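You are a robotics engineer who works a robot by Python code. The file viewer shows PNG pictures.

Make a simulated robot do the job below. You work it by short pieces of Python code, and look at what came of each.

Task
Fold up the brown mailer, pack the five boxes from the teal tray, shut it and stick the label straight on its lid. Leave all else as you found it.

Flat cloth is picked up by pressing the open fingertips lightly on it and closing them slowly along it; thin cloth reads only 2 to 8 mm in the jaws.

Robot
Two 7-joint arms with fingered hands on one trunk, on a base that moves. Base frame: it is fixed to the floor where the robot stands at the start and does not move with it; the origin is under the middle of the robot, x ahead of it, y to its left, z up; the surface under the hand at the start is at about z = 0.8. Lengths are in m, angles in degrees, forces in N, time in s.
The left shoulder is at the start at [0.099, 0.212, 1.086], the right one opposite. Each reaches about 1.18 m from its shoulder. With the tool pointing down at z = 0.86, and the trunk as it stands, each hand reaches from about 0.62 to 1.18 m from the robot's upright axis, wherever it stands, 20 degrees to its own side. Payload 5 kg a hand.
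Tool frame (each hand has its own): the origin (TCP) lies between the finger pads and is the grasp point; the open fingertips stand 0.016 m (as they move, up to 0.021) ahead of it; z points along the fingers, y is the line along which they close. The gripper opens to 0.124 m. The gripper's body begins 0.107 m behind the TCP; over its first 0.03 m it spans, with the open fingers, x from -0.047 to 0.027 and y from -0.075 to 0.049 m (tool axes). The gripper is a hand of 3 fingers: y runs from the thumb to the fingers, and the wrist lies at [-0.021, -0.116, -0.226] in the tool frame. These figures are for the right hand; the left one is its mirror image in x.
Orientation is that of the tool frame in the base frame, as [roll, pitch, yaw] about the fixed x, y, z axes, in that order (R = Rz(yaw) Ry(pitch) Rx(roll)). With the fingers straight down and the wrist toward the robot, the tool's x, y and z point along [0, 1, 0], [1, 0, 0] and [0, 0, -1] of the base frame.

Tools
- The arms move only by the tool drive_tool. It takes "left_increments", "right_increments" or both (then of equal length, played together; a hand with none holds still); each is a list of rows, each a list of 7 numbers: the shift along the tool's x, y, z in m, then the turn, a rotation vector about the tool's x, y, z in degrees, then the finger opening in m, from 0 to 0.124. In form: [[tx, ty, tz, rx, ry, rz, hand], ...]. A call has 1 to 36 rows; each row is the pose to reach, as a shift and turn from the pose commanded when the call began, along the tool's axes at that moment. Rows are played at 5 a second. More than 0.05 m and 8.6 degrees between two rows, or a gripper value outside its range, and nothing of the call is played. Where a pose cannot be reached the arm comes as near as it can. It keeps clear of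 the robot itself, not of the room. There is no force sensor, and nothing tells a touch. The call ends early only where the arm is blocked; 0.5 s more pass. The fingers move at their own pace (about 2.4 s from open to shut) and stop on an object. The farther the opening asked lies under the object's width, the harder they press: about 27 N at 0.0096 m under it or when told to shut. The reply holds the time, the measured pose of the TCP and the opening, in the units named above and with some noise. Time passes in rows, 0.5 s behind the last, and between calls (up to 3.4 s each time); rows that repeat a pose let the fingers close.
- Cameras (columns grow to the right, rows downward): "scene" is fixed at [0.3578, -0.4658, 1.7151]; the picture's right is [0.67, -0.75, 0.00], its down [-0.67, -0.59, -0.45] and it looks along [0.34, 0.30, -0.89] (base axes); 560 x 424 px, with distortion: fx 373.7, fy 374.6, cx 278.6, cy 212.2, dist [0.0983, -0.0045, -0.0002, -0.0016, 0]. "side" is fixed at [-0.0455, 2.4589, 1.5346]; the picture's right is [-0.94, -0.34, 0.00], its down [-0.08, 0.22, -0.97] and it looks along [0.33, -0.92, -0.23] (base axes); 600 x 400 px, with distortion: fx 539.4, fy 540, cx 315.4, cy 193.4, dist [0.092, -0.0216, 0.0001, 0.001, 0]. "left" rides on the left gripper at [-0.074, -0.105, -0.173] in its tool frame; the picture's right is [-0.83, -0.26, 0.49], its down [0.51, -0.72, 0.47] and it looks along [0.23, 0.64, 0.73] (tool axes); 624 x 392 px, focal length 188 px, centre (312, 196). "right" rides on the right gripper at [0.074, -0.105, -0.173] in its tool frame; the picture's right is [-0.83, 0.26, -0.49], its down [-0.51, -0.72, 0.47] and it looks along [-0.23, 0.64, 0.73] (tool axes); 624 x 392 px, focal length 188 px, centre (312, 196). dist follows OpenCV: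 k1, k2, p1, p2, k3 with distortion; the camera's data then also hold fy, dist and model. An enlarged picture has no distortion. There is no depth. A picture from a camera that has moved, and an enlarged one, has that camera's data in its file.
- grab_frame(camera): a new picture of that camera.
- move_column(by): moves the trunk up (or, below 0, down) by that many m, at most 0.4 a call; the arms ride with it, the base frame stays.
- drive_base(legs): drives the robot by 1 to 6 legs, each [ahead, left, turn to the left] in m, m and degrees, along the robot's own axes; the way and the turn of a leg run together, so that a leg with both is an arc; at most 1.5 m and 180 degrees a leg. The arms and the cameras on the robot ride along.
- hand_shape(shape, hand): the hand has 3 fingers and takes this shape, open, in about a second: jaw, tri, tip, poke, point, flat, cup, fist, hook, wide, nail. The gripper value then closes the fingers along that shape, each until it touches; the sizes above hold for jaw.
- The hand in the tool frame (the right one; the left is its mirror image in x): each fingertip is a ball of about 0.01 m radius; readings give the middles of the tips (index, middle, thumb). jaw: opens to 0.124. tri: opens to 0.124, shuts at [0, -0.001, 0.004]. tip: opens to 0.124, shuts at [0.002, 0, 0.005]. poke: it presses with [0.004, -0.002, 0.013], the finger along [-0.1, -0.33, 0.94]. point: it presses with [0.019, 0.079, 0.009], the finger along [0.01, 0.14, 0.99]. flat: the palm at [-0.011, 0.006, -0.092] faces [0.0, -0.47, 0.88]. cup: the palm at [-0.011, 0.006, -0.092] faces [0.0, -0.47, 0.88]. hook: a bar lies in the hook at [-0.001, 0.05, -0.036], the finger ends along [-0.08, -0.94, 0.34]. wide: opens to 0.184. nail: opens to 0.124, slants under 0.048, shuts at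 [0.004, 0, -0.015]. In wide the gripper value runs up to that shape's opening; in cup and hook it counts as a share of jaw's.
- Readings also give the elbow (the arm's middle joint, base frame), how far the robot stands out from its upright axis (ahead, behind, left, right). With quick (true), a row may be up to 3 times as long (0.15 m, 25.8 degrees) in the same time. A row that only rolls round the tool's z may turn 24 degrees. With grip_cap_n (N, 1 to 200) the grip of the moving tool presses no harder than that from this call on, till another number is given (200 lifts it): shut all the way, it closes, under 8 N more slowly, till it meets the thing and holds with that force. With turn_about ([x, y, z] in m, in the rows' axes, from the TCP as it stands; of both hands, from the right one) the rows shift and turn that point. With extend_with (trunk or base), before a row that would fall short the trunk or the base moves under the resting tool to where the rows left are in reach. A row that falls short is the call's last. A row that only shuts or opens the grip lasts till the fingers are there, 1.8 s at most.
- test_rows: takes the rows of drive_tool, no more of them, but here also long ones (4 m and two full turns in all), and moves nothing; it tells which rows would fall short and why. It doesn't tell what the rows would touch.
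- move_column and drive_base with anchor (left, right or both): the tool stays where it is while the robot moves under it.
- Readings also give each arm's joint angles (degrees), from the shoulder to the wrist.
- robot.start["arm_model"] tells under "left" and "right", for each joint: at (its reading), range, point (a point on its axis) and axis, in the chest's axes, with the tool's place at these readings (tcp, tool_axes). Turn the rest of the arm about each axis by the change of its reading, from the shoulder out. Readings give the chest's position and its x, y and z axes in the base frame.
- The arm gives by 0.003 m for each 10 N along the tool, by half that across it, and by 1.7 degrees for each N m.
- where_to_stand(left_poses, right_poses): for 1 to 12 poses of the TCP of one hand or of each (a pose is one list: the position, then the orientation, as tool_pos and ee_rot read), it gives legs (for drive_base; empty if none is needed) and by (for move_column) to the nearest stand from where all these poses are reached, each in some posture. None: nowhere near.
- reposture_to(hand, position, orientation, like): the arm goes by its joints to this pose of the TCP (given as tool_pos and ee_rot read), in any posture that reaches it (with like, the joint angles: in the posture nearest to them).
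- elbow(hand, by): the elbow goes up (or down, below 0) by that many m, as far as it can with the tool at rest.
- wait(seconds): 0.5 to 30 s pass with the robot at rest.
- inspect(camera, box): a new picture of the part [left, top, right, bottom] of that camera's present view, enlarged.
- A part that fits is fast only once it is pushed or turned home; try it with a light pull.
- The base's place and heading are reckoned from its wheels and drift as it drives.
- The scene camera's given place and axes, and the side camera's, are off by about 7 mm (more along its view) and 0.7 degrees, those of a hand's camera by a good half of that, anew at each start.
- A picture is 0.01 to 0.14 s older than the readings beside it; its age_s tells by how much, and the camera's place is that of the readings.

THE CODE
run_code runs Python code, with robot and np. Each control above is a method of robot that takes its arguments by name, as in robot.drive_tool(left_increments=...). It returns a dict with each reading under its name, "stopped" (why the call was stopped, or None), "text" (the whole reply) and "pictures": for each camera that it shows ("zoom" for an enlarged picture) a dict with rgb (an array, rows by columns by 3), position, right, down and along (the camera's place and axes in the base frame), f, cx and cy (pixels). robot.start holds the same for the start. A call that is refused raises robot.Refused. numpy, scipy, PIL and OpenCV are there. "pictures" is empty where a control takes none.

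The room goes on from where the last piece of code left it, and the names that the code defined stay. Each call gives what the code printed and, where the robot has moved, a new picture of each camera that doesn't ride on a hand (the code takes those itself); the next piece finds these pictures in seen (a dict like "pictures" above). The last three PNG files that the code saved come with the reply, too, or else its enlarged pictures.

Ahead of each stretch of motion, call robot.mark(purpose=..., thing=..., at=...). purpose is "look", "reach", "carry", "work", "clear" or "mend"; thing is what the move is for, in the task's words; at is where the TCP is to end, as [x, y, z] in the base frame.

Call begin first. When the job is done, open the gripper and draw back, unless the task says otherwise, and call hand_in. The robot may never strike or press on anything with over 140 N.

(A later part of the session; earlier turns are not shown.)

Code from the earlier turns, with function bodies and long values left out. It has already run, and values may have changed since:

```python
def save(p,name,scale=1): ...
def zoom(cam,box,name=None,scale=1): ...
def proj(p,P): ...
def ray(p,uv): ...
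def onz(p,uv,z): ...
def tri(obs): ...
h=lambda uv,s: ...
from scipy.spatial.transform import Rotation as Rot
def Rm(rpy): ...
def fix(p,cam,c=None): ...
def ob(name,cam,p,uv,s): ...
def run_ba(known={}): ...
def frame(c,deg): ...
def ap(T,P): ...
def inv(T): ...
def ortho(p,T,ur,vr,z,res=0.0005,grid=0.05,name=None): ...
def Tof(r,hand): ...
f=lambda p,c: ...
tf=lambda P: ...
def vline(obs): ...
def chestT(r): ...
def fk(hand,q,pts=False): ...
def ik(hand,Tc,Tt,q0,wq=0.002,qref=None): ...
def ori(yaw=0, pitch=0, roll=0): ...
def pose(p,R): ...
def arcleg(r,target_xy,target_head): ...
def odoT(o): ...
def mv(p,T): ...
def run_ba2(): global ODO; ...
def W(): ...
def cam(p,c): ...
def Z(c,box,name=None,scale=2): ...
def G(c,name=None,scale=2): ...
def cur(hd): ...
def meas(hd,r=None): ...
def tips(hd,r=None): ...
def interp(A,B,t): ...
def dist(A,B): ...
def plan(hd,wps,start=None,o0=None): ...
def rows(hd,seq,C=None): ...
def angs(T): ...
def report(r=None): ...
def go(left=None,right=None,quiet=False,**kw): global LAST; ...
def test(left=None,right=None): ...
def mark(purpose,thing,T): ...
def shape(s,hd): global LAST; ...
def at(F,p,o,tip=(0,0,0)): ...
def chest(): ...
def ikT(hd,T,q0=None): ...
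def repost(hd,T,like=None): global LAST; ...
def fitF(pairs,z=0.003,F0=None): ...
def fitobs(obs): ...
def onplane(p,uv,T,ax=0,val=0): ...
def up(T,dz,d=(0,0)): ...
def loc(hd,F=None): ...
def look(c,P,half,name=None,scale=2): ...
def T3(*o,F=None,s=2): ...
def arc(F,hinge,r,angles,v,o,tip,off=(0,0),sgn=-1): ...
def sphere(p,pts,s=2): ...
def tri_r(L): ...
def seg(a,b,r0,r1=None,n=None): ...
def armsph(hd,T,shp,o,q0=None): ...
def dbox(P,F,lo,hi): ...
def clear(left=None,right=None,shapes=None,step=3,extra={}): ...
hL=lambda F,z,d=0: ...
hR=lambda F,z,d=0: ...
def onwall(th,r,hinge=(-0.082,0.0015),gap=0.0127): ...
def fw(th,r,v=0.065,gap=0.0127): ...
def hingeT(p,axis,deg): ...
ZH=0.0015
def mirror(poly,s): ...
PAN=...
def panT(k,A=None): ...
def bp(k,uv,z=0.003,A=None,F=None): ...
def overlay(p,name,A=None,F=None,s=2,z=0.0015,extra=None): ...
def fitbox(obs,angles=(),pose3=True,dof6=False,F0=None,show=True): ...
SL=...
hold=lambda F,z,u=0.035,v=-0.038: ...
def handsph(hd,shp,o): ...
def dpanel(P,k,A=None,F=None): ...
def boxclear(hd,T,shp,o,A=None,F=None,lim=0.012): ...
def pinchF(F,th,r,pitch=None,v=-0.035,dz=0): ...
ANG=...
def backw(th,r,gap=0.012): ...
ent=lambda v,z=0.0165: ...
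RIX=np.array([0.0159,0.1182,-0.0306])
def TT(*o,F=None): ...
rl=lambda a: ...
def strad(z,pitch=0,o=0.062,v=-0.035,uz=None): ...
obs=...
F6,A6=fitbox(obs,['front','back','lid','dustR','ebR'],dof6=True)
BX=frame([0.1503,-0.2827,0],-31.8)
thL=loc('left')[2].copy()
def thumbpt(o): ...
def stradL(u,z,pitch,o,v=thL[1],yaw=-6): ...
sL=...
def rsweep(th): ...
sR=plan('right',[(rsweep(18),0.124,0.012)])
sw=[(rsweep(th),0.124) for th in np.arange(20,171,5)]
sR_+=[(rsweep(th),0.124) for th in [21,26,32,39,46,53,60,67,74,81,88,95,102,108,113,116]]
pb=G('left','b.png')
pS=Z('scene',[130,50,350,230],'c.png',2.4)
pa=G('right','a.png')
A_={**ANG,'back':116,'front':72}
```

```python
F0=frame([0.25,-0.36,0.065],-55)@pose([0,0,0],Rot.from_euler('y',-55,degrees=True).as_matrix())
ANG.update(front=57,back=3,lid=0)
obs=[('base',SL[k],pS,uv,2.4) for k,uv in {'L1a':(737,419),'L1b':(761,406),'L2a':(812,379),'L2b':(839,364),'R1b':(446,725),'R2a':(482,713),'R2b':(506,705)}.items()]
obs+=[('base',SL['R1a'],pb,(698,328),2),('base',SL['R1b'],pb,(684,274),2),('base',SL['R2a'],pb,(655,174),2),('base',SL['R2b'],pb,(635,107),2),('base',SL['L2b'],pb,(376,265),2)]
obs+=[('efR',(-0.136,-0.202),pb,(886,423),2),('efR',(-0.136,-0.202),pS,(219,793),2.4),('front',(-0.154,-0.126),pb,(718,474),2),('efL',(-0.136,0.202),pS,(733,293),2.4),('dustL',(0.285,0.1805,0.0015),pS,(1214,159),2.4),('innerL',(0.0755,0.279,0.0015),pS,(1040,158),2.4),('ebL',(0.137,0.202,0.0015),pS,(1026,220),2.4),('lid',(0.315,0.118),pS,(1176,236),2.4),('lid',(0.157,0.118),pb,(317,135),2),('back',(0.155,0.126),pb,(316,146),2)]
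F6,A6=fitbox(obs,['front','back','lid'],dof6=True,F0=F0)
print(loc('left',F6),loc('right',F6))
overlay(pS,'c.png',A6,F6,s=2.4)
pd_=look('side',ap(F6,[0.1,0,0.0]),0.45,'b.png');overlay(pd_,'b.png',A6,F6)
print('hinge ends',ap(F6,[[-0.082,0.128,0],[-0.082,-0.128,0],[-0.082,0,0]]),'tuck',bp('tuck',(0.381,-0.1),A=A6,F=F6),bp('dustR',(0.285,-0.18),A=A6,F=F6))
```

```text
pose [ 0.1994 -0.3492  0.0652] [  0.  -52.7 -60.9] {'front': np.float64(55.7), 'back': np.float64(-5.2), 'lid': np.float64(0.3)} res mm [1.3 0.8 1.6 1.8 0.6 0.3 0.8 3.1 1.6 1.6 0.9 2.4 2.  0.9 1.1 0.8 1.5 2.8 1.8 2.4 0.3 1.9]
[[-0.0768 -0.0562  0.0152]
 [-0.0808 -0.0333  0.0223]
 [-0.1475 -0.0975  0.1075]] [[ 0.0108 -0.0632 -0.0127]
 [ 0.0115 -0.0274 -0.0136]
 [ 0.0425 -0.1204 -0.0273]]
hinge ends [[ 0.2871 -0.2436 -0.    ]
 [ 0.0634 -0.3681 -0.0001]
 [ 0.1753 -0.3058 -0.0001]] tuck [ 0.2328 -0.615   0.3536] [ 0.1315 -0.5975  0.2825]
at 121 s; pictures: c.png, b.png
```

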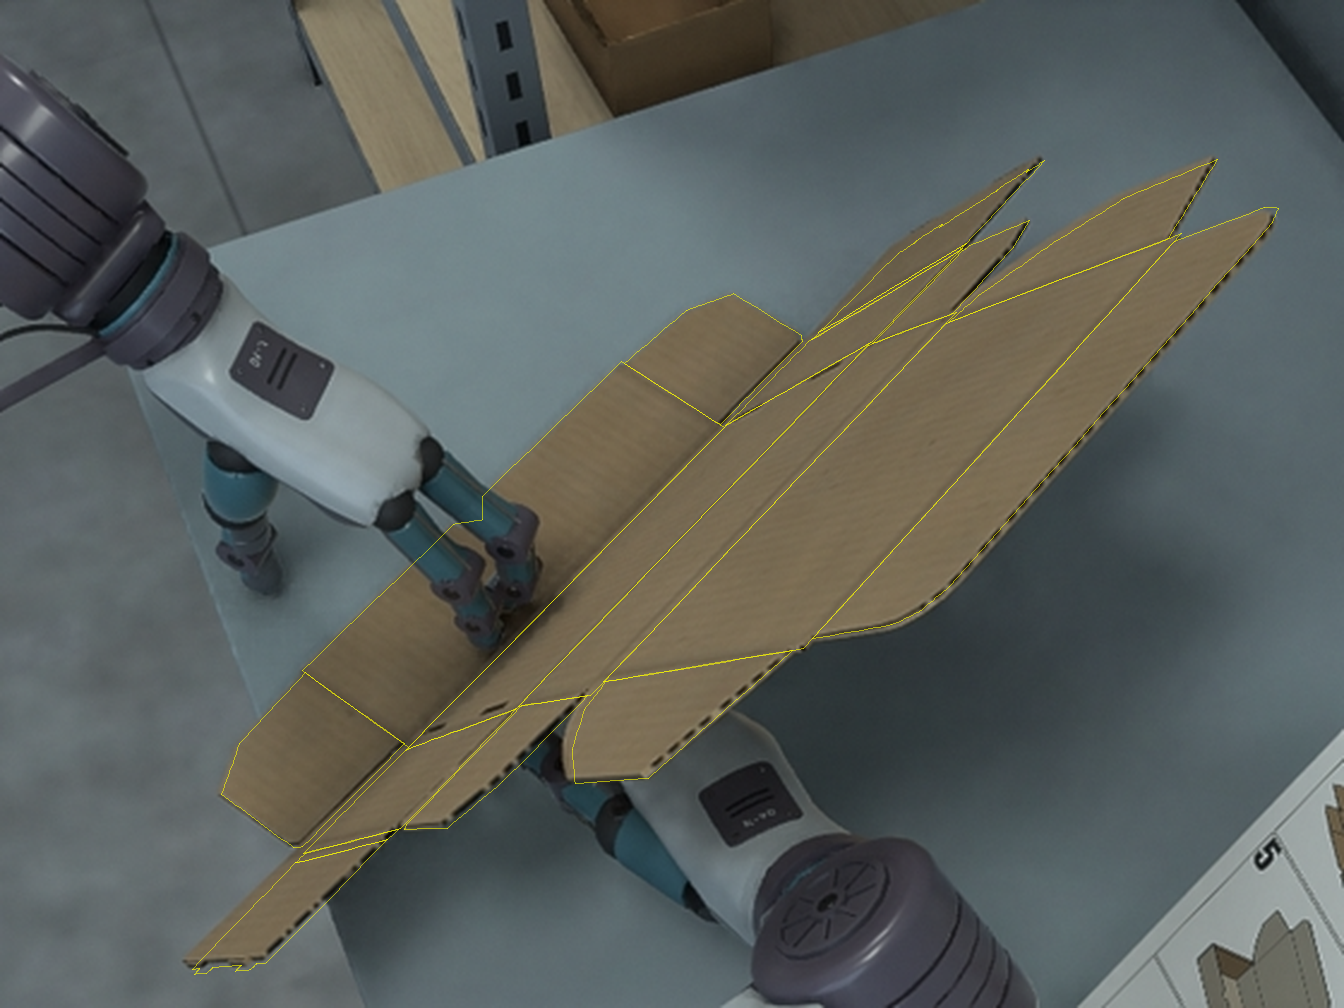

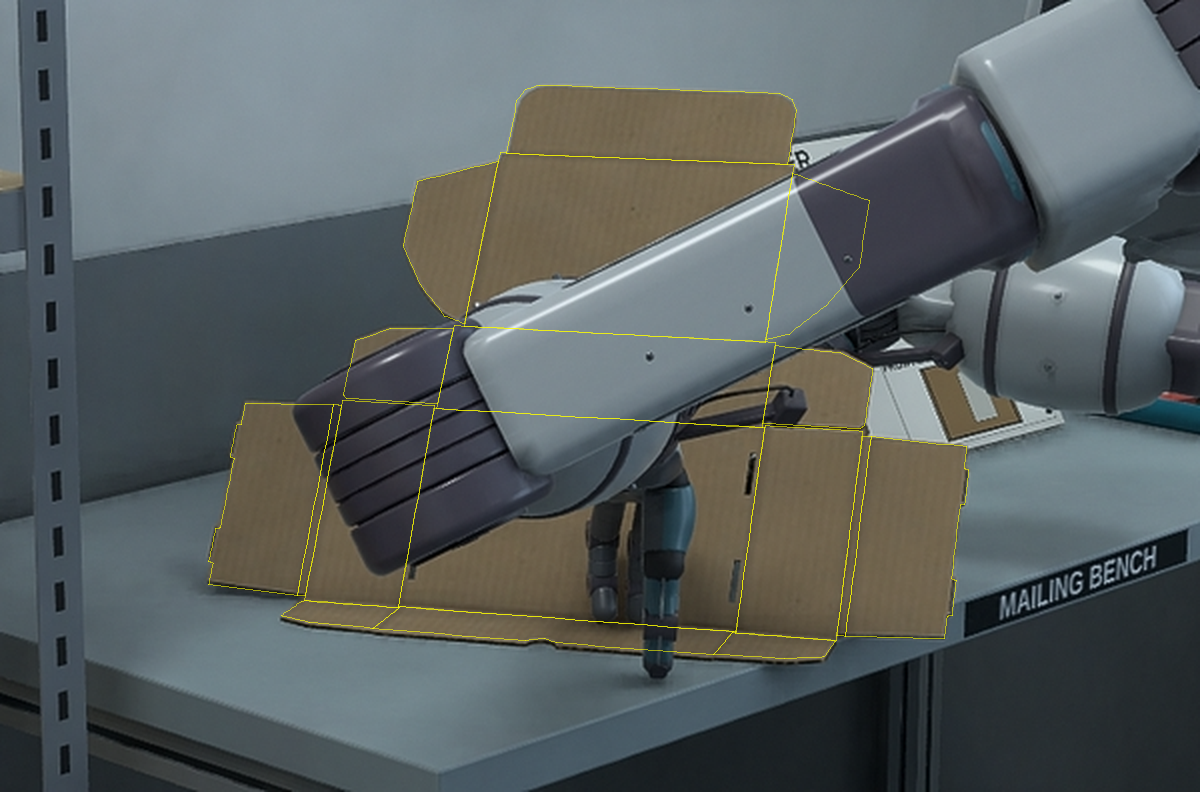

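```python
hd0=-60.9
def flatF(hx,hy,hd): return frame([hx,hy,0],hd)@frame([0.082,0,0],0)
FB=flatF(0.1753,-0.3058,hd0)
tilt=lambda F,t:F@hingeT((-0.082,0,0),(0,-1,0),t)
def rpose(F,t,psi,r,yaw=None,pitch=None,v=-0.092,gap=0.0118):
    hb=ap(hingeT((-0.082,0,0),(0,-1,0),t),[0.081,0,ZH]);a=np.radians(psi)
    y=np.interp(psi,[15,70,120,170],[116,123,123,105]) if yaw is None else yaw;p=np.interp(psi,[15,60,120,170],[23,20,15,10]) if pitch is None else pitch
    return at(F,(hb[0]+r*np.cos(a)+gap*np.sin(a),v,hb[2]+r*np.sin(a)-gap*np.cos(a)),(y,p,0),RIX)
def touch(hd,T,shp,A,F,n,keys,o=0,off=0.0):
    # shift T along n till the hand just touches the named panels
    P,R=handsph(hd,shp,o)
    for _ in range(8):
        d=min((dpanel(ap(T,P),k,A,F)-R).min() for k in keys)-off;T=T.copy();T[:3,3]+=np.array(n)*d
    return T
Ft=tilt(FB,52.7);A_={**ANG,'front':56,'back':-3,'lid':0};nrm=Ft[:3,2]
T1=rpose(FB,52.7,50,0.082)
sR=[]
for s in np.linspace(0,1,13)[1:]:
    T=interp(cur('right'),T1,s*s*(3-2*s));T=T.copy();T[:3,3]-=nrm*0.02
    T=touch('right',T,'flat',A_,Ft,nrm,['base','back','lid'],off=0.0005);sR.append((T,0.124))
    print(ap(inv(Ft),ap(T,RIX)),boxclear('right',T,'flat',0,A_,Ft,lim=0.002))
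clear(None,sR);test(None,sR)
```

```text
[ 0.0158 -0.0616 -0.0104] {'base': (1, (17, 118, -28))}
[ 0.0236 -0.0628 -0.0104] {'base': (1, (17, 118, -28))}
[ 0.0353 -0.0647 -0.0104] {'base': (0, (17, 118, -28))}
[ 0.0503 -0.0673 -0.0105] {'base': (0, (17, 118, -28))}
[ 0.0674 -0.0704 -0.0105] {'base': (1, (17, 118, -28))}
[ 0.0858 -0.074  -0.0107] {'base': (1, (17, 118, -28)), 'back': (1, (17, 118, -28))}
[ 0.1045 -0.0779 -0.0117] {'back': (1, (17, 118, -28)), 'ebR': (0, (59, 65, -56))}
[ 0.1223 -0.0819 -0.0126] {'back': (1, (17, 118, -28)), 'ebR': (-3, (59, 65, -56))}
[ 0.1381 -0.0857 -0.0135] {'back': (1, (17, 118, -28)), 'ebR': (-6, (59, 65, -56))}
[ 0.1508 -0.0889 -0.0142] {'back': (1, (17, 118, -28)), 'lid': (2, (17, 118, -28)), 'ebR': (-7, (59, 65, -56))}
[ 0.1593 -0.0912 -0.0146] {'back': (1, (17, 118, -28)), 'lid': (1, (17, 118, -28)), 'ebR': (-2, (59, 65, -56))}
[ 0.1624 -0.092  -0.0148] {'back': (2, (17, 118, -28)), 'lid': (1, (17, 118, -28)), 'ebR': (0, (59, 65, -56))}
clear: {('right', 'table(hand)'): (0.054, 0), 'LR': (0.046, 0)} ik err 0.0 {'left': [69, 49, -71, 120, 39, -58, 34], 'right': [42, 55, -23, 109, 91, -52, -39]}
right_increments 12 every row is in reach
right fingertips at the last pose, as now bent (base frame): [[0.672, -0.076, 0.982], [0.703, -0.093, 0.984], [0.606, -0.079, 0.993]]
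at 121 s; pictures: scene, side
```

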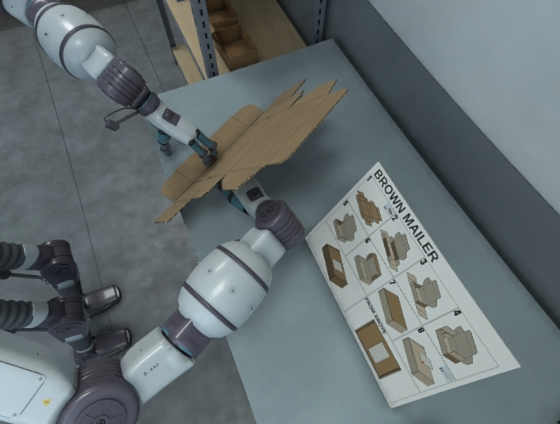

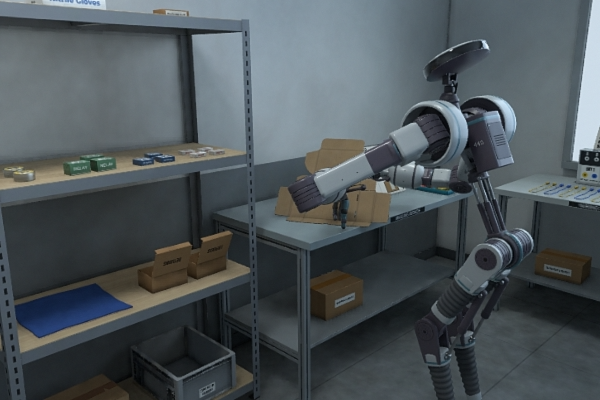

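```python
report()
p1=G('scene','s.png'); p2=G('right','r.png'); p3=G('left','l.png')
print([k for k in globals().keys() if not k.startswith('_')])
```

```text
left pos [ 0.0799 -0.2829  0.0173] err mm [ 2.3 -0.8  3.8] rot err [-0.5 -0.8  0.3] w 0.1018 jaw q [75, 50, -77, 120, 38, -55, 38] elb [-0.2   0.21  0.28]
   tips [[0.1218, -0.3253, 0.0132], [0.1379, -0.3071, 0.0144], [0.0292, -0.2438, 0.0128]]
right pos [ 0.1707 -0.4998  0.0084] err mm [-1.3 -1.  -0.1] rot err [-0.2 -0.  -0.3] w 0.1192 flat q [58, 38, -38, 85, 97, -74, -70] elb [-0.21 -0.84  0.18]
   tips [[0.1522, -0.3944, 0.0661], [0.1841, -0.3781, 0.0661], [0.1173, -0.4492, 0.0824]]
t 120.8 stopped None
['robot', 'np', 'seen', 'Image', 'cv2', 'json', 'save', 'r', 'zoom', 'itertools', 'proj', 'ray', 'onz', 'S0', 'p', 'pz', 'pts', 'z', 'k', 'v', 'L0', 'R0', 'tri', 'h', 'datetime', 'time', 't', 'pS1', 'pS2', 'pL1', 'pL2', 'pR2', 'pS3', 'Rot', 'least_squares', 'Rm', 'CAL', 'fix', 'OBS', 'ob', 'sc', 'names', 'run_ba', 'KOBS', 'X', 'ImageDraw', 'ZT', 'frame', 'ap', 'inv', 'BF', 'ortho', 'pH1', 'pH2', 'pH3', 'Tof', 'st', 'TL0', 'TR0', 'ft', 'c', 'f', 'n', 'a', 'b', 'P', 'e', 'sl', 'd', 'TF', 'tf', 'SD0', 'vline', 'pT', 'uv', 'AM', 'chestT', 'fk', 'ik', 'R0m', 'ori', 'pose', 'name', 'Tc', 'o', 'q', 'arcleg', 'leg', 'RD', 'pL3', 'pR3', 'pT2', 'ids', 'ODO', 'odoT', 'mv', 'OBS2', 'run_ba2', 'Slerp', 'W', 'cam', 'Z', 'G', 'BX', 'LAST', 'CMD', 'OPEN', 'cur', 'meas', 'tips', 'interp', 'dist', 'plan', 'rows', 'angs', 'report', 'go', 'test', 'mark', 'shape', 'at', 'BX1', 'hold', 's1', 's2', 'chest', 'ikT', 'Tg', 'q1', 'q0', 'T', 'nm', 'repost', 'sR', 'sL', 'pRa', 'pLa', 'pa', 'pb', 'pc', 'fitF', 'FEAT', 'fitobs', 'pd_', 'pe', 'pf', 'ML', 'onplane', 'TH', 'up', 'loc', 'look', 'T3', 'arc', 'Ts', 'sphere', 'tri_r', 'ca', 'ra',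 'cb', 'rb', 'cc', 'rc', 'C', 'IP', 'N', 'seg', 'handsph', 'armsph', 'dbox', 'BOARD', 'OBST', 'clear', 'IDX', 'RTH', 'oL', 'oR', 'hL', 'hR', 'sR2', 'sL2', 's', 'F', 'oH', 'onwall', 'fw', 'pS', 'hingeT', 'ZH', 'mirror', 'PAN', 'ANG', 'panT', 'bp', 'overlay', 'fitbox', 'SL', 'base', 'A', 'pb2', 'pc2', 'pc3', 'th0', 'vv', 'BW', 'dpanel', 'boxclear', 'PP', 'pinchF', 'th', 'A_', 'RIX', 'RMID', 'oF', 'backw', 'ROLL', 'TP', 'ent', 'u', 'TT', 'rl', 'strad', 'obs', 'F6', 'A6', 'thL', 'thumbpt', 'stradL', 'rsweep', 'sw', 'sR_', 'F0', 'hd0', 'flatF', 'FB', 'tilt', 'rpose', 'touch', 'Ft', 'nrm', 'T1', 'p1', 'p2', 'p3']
at 121 s; pictures: s.png, r.png, l.png
```

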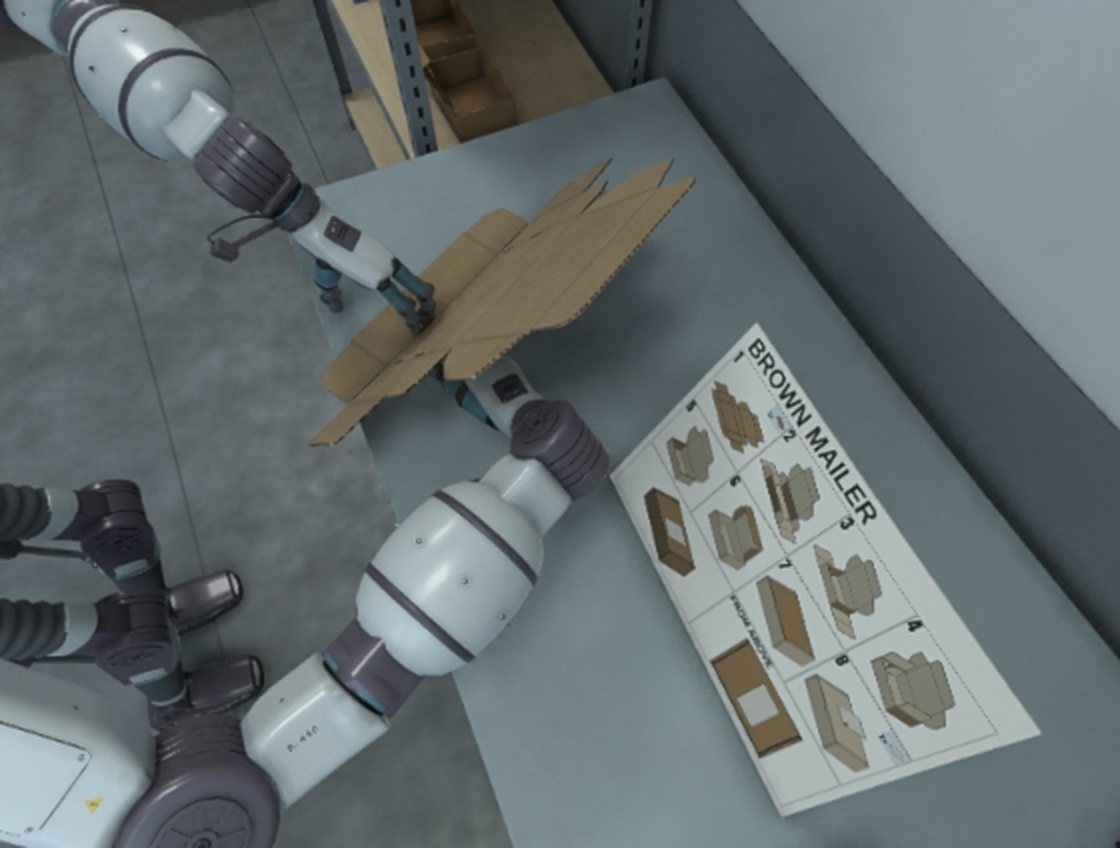

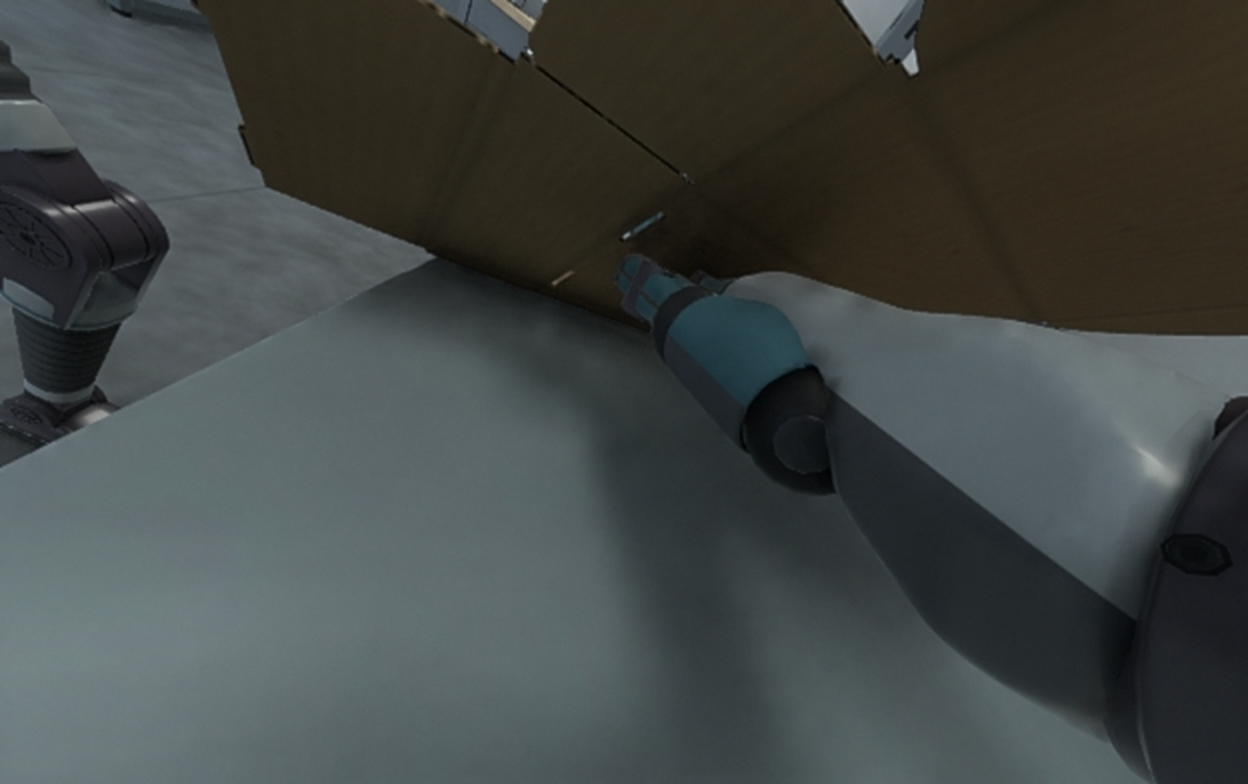

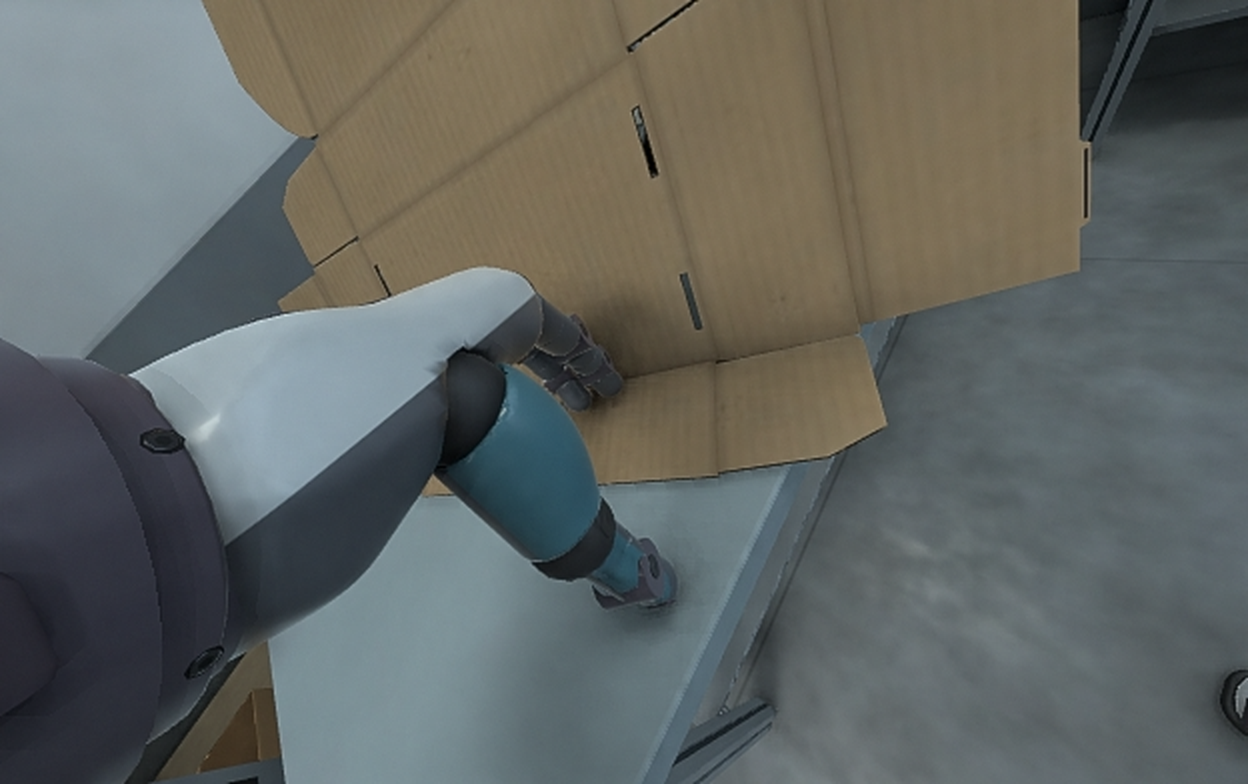

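```python
import inspect as _i
print(PAN); print(ANG); print(A6); print(F6); print(FB)
print(len(sR)); 
for T,o in sR: print(np.round(T[:3,3],4),o, np.round(ap(inv(Ft),ap(T,RIX)),4))
```

```text
{'base': (None, None, None, [(-0.082, 0.128), (0.081, 0.128), (0.081, -0.128), (-0.082, -0.128)]), 'front': ('base', (-0.082, 0, 0.0015), (0, 1, 0), [(-0.082, 0.126), (-0.154, 0.126), (-0.154, 0.0115), (-0.144, 0), (-0.154, -0.0115), (-0.154, -0.126), (-0.082, -0.126)]), 'back': ('base', (0.081, 0, 0.0015), (0, -1, 0), [(0.081, 0.126), (0.155, 0.126), (0.155, -0.126), (0.081, -0.126)]), 'lid': ('back', (0.155, 0, 0.0015), (0, -1, 0), [(0.155, 0.118), (0.315, 0.118), (0.315, -0.118), (0.155, -0.118)]), 'tuck': ('lid', (0.315, 0, 0.0015), (0, -1, 0), [(0.315, 0.113), (0.365, 0.113), (0.376, 0.108), (0.381, 0.097), (0.381, -0.097), (0.376, -0.108), (0.365, -0.113), (0.315, -0.113)]), 'efL': ('front', (0, 0.125, 0.0015), (1, 0, 0), [(-0.085, 0.126), (-0.085, 0.199), (-0.088, 0.202), (-0.136, 0.202), (-0.149, 0.176), (-0.152, 0.126)]), 'ebL': ('back', (0, 0.125, 0.0015), (1, 0, 0), [(0.085, 0.126), (0.085, 0.199), (0.088, 0.202), (0.137, 0.202), (0.149, 0.176), (0.152, 0.126)]), 'sideL': ('base', (0, 0.128, 0.0015), (1, 0, 0), [(-0.083, 0.128), (-0.083, 0.2015), (0.083, 0.2015), (0.083, 0.128)]), 'spineL': ('sideL', (0, 0.2015, 0.0015), (1, 0, 0), [(-0.079, 0.2015), (-0.079, 0.208), (0.079, 0.208), (0.079, 0.2015)]), 'innerL': ('spineL', (0, 0.208, 0.0015), (1, 0, 0), [(-0.079, 0.208), (-0.0755, 0.279), (-0.058, 0.279), (-0.057, 0.2825), (-0.03, 0.2825), (-0.029, 0.279), (0.029, 0.279), (0.03, 0.2825), (0.057, 0.2825), (0.058, 0.279), (0.0755, 0.279), (0.079, 0.208)]), 'dustL': ('lid', (0, 0.118, 0.0015), (1, 0, 0), [(0.157, 0.118), (0.163, 0.135), (0.19, 0.16), (0.225, 0.1805), (0.285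, 0.1805), (0.307, 0.118)]), 'efR': ('front', (0, -0.125, 0.0015), (-1, 0, 0), [(-0.085, -0.126), (-0.085, -0.199), (-0.088, -0.202), (-0.136, -0.202), (-0.149, -0.176), (-0.152, -0.126)]), 'ebR': ('back', (0, -0.125, 0.0015), (-1, 0, 0), [(0.085, -0.126), (0.085, -0.199), (0.088, -0.202), (0.137, -0.202), (0.149, -0.176), (0.152, -0.126)]), 'sideR': ('base', (0, -0.128, 0.0015), (-1, 0, 0), [(-0.083, -0.128), (-0.083, -0.2015), (0.083, -0.2015), (0.083, -0.128)]), 'spineR': ('sideR', (0, -0.2015, 0.0015), (-1, 0, 0), [(-0.079, -0.2015), (-0.079, -0.208), (0.079, -0.208), (0.079, -0.2015)]), 'innerR': ('spineR', (0, -0.208, 0.0015), (-1, 0, 0), [(-0.079, -0.208), (-0.0755, -0.279), (-0.058, -0.279), (-0.057, -0.2825), (-0.03, -0.2825), (-0.029, -0.279), (0.029, -0.279), (0.03, -0.2825), (0.057, -0.2825), (0.058, -0.279), (0.0755, -0.279), (0.079, -0.208)]), 'dustR': ('lid', (0, -0.118, 0.0015), (-1, 0, 0), [(0.157, -0.118), (0.163, -0.135), (0.19, -0.16), (0.225, -0.1805), (0.285, -0.1805), (0.307, -0.118)])}
{'base': 0.0, 'front': 57, 'back': 3, 'lid': 0, 'tuck': 0.0, 'efL': 0.0, 'ebL': 0.0, 'sideL': 0.0, 'spineL': 0.0, 'innerL': 0.0, 'dustL': 0.0, 'efR': 0.0, 'ebR': 0.0, 'sideR': 0.0, 'spineR': 0.0, 'innerR': 0.0, 'dustR': 0.0}
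{'base': 0.0, 'front': np.float64(55.668509280708534), 'back': np.float64(-5.1996077843578945), 'lid': np.float64(0.2560620856153383), 'tuck': 0.0, 'efL': 0.0, 'ebL': 0.0, 'sideL': 0.0, 'spineL': 0.0, 'innerL': 0.0, 'dustL': 0.0, 'efR': 0.0, 'ebR': 0.0, 'sideR': 0.0, 'spineR': 0.0, 'innerR': 0.0, 'dustR': 0.0}
[[ 0.2942  0.8738 -0.3871  0.1994]
 [-0.5291  0.4862  0.6955 -0.3492]
 [ 0.7959  0.0002  0.6054  0.0652]
 [ 0.      0.      0.      1.    ]]
[[ 0.4863  0.8738  0.      0.2152]
 [-0.8738  0.4863  0.     -0.3774]
 [ 0.      0.      1.      0.    ]
 [ 0.      0.      0.      1.    ]]
12
[ 0.1713 -0.5004  0.0106] 0.124 [ 0.0158 -0.0616 -0.0104]
[ 0.1695 -0.5052  0.0162] 0.124 [ 0.0236 -0.0628 -0.0104]
[ 0.1666 -0.5125  0.0248] 0.124 [ 0.0353 -0.0647 -0.0104]
[ 0.1629 -0.5214  0.0357] 0.124 [ 0.0503 -0.0673 -0.0105]
[ 0.1587 -0.5314  0.0482] 0.124 [ 0.0674 -0.0704 -0.0105]
[ 0.1541 -0.5418  0.0615] 0.124 [ 0.0858 -0.074  -0.0107]
[ 0.1497 -0.5526  0.0745] 0.124 [ 0.1045 -0.0779 -0.0117]
[ 0.1455 -0.5626  0.087 ] 0.124 [ 0.1223 -0.0819 -0.0126]
[ 0.1417 -0.5713  0.0981] 0.124 [ 0.1381 -0.0857 -0.0135]
[ 0.1386 -0.5782  0.107 ] 0.124 [ 0.1508 -0.0889 -0.0142]
[ 0.1365 -0.5827  0.1129] 0.124 [ 0.1593 -0.0912 -0.0146]
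[ 0.1358 -0.5843  0.1151] 0.124 [ 0.1624 -0.092  -0.0148]
at 121 s; pictures: none, as the robot has not moved
```

```python
mark('mend','brown mailer',sR[-1][0])
go(None,sR)
pS=G('scene'); pL=G('left'); pR=G('right','r.png')
overlay(pS,'s.png',A6,F6); overlay(pL,'l.png',A6,F6)
```

```text
["right joints allow a turn about the tool's z of: [120.0, -160.0]"]
left pos [ 0.0789 -0.283   0.0181] err mm [ 1.3 -0.9  4.6] rot err [-0.5 -0.9  0.3] w 0.1024 jaw q [75, 50, -77, 120, 38, -55, 38] elb [-0.2   0.21  0.28]
   tips [[0.1239, -0.3287, 0.0148], [0.1368, -0.3092, 0.0154], [0.0282, -0.244, 0.0135]]
right pos [ 0.1359 -0.5832  0.1157] err mm [0.1 1.1 0.6] rot err [-0.  -0.1  0.1] w 0.1192 flat q [43, 55, -24, 109, 92, -51, -39] elb [-0.33 -0.95  0.23]
   tips [[0.1721, -0.4891, 0.1853], [0.2068, -0.4924, 0.1837], [0.1126, -0.5186, 0.1943]]
t 123.7 stopped None
at 124 s; pictures: scene, side, r.png, s.png, l.png
```

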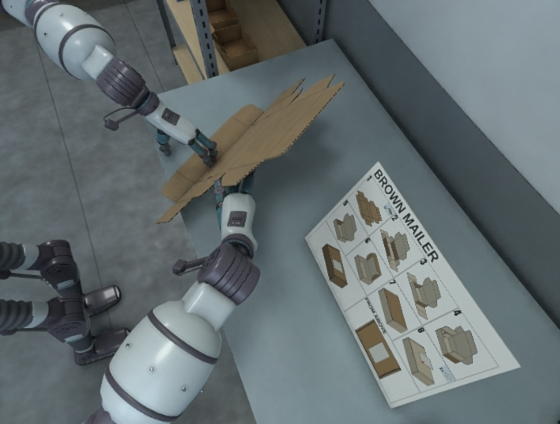

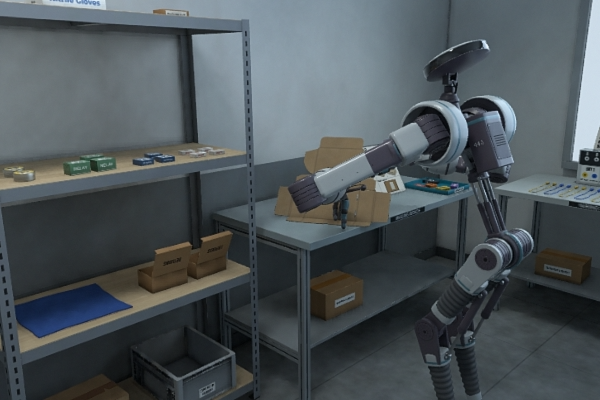

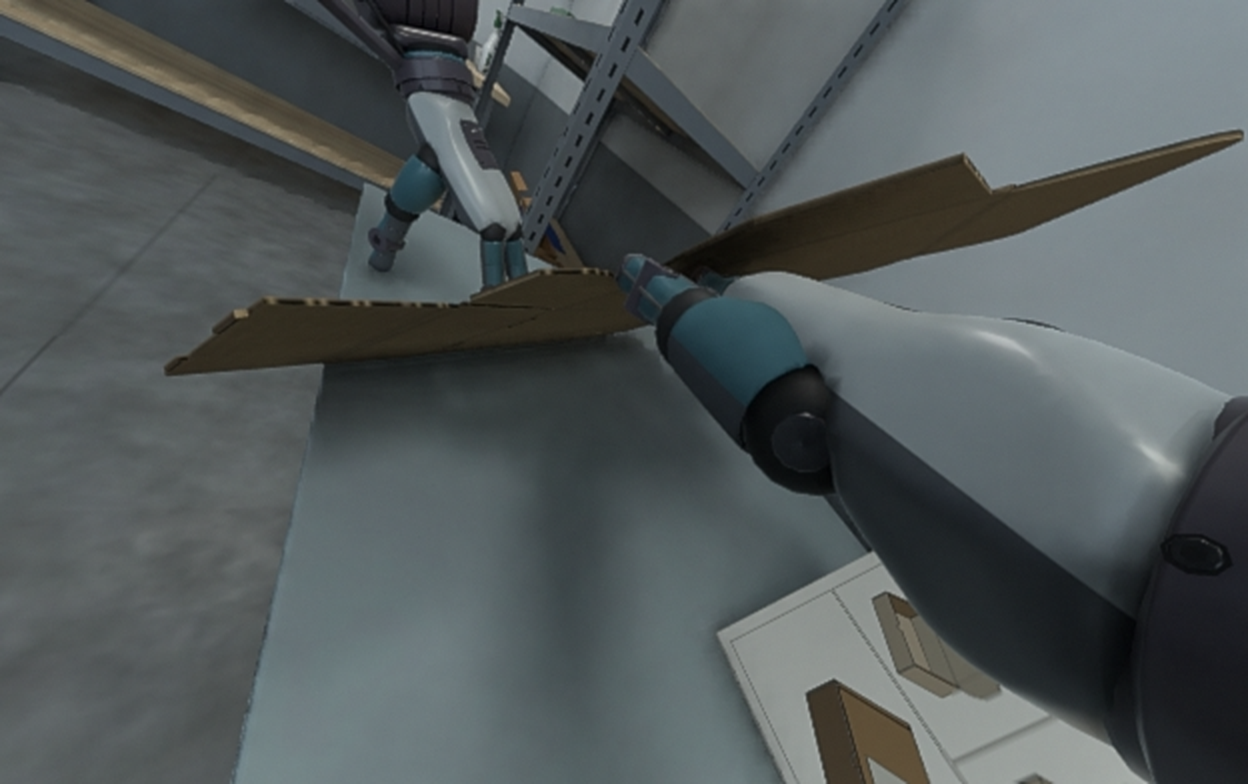

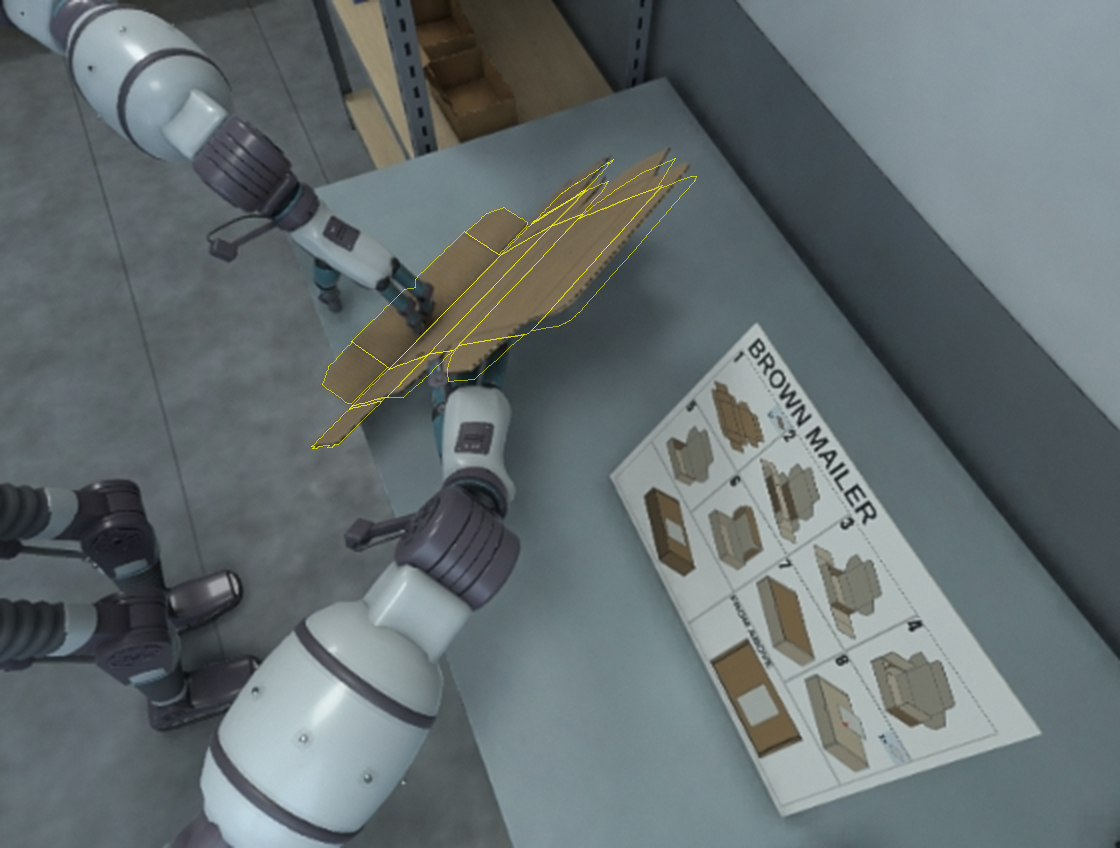

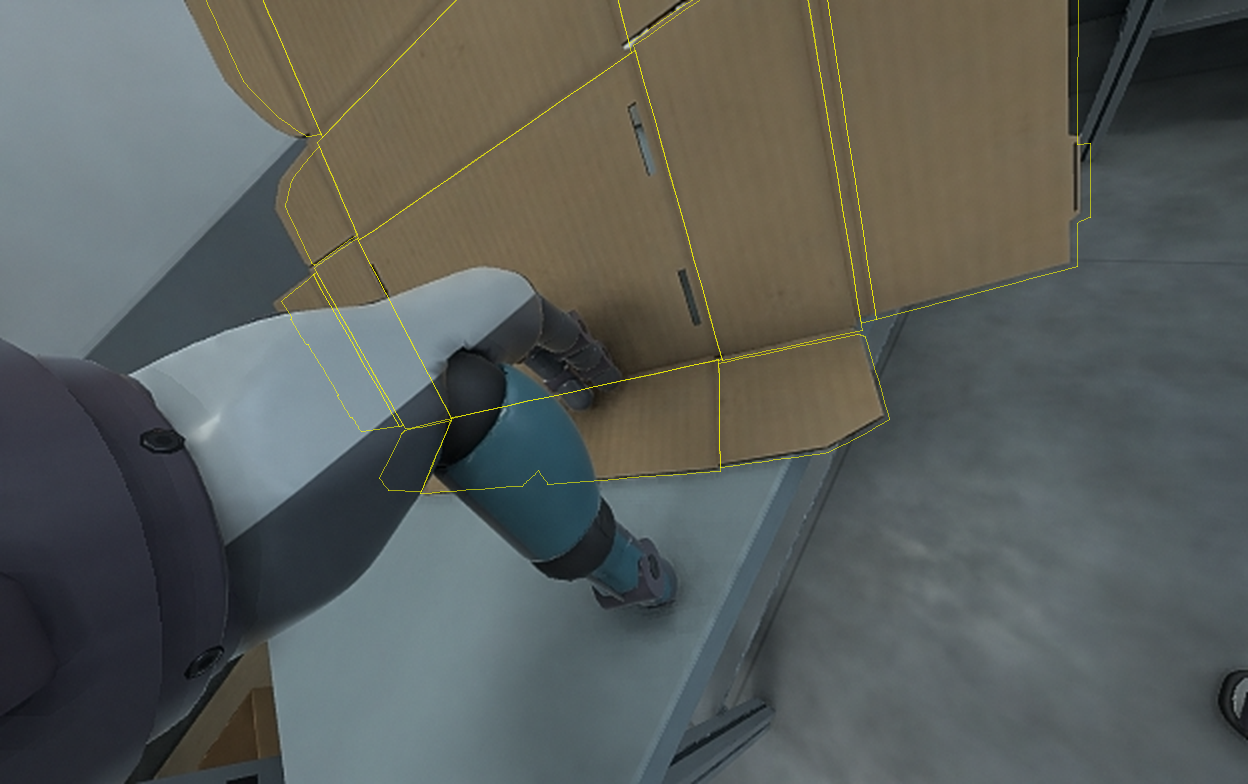

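```python
print(angs(inv(FB)@cur('left')), angs(inv(FB)@cur('right')))
print(loc('left',FB))
```

```text
z[ 0.  0. -1.] y[0.92 0.39 0.  ] z[-0.18  0.3  -0.94] y[-0.47  0.81  0.35]
[[-0.087  -0.0561  0.0148]
 [-0.0978 -0.0353  0.0154]
 [-0.2076 -0.0985  0.0135]]
at 124 s; pictures: none, as the robot has not moved
```

```python
LMID=np.array([0.0146,0.1281,-0.0205])   # pad centre of left middle finger (flat)
def lpose(F,t,gap=0.0118,u=0.027,v=-0.04,yaw=12,pitch=None):
    p=ap(hingeT((-0.082,0,0),(0,-1,0),t),[u,v,ZH+gap])
    return at(F,p,(yaw,t*0.5 if pitch is None else pitch,0),LMID)
At=dict(ANG);At.update(front=55,back=-1,lid=0)
Ft=tilt(FB,52.7)
Tl0=lpose(FB,52.7,gap=0.045)
T0=cur('left')
nf=FB[:3,:3]@np.array([-1,0,0])
T1=up(T0,0.035,nf[:2]*0.02)
T2=interp(T1,Tl0,0.5); T2=up(T2,0.03)
sL=plan('left',[(T1,0.11,0.015),(T2,0.12,0.03)])
for T,o in sL: print(boxclear('left',T,'jaw',o,At,Ft,0.02))
print('flat',boxclear('left',T2,'flat',0.12,At,Ft,0.06), boxclear('left',Tl0,'flat',0.12,At,Ft,0.06))
print(ap(inv(FB),T2[:3,3]),ap(inv(FB),Tl0[:3,3]))
clear(sL,None)
clear(plan('left',[(Tl0,0.124,0.03)],start=T2),None,shapes={'left':'flat'})
print(ap(inv(Ft),ap(cur('right'),RIX)), loc('right',Ft))
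print(dist(cur('right'),rpose(FB,52.7,50,0.082)))
```

```text
{'base': (5, (-8, 62, 5)), 'front': (1, (16, 62, 5))}
{'base': (17, (-8, 63, 5)), 'front': (14, (16, 63, 5))}
{}
{}
{}
{}
flat {'base': (37, (15, 128, -21)), 'back': (56, (15, 128, -21))} {'base': (33, (15, 128, -21)), 'back': (58, (15, 128, -21))}
[-0.1617 -0.075   0.0741] [-0.1533 -0.0763  0.0397]
clear: {('left', 'table(hand)'): (0.005, 0)} ik err 0.0 {'left': [69, 57, -69, 126, 38, -43, 32], 'right': [42, 54, -22, 109, 91, -53, -39]}
clear: {} ik err 0.0 {'left': [61, 59, -70, 122, 26, -22, 33], 'right': [42, 54, -22, 109, 91, -52, -39]}
[ 0.1624 -0.092  -0.0148] [[ 0.1615 -0.0919 -0.0138]
 [ 0.1722 -0.0632 -0.0306]
 [ 0.1668 -0.1583 -0.0059]]
(np.float64(0.0006129583947171148), np.float64(5.268774844167967e-15))
at 124 s; pictures: none, as the robot has not moved
```

```python
mark('mend','brown mailer',Tl0)
go(sL,None,quiet=True); shape('flat','left'); report()
pS=G('scene'); pL=G('left'); pR=G('right','r.png')
overlay(pS,'s.png',At,Ft); overlay(pL,'l.png',At,Ft)
```

```text
["left joints allow a turn about the tool's z of: [220.0, -90.0]"]
[[-0.0156, 0.112, -0.0218], [0.0149, 0.1253, -0.0182], [-0.0597, 0.0634, -0.0553]] 0.0
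left pos [ 0.0712 -0.2739  0.0747] err mm [ 0.2 -1.3  0.6] rot err [-0.1  0.1  0.2] w 0.0 flat q [72, 58, -73, 126, 37, -42, 35] elb [-0.24  0.25  0.3 ]
   tips [[0.1369, -0.356, 0.1217], [0.1678, -0.3432, 0.1208], [0.0668, -0.3503, 0.1438]]
right pos [ 0.1364 -0.5833  0.1152] err mm [0.6 1.  0.1] rot err [-0.  -0.1  0.1] w 0.1192 flat q [43, 55, -24, 109, 92, -51, -39] elb [-0.33 -0.95  0.23]
   tips [[0.1723, -0.4888, 0.1839], [0.2073, -0.4925, 0.1832], [0.1142, -0.5187, 0.1937]]
t 126.4 stopped None
at 126 s; pictures: scene, side, r.png, s.png, l.png
```

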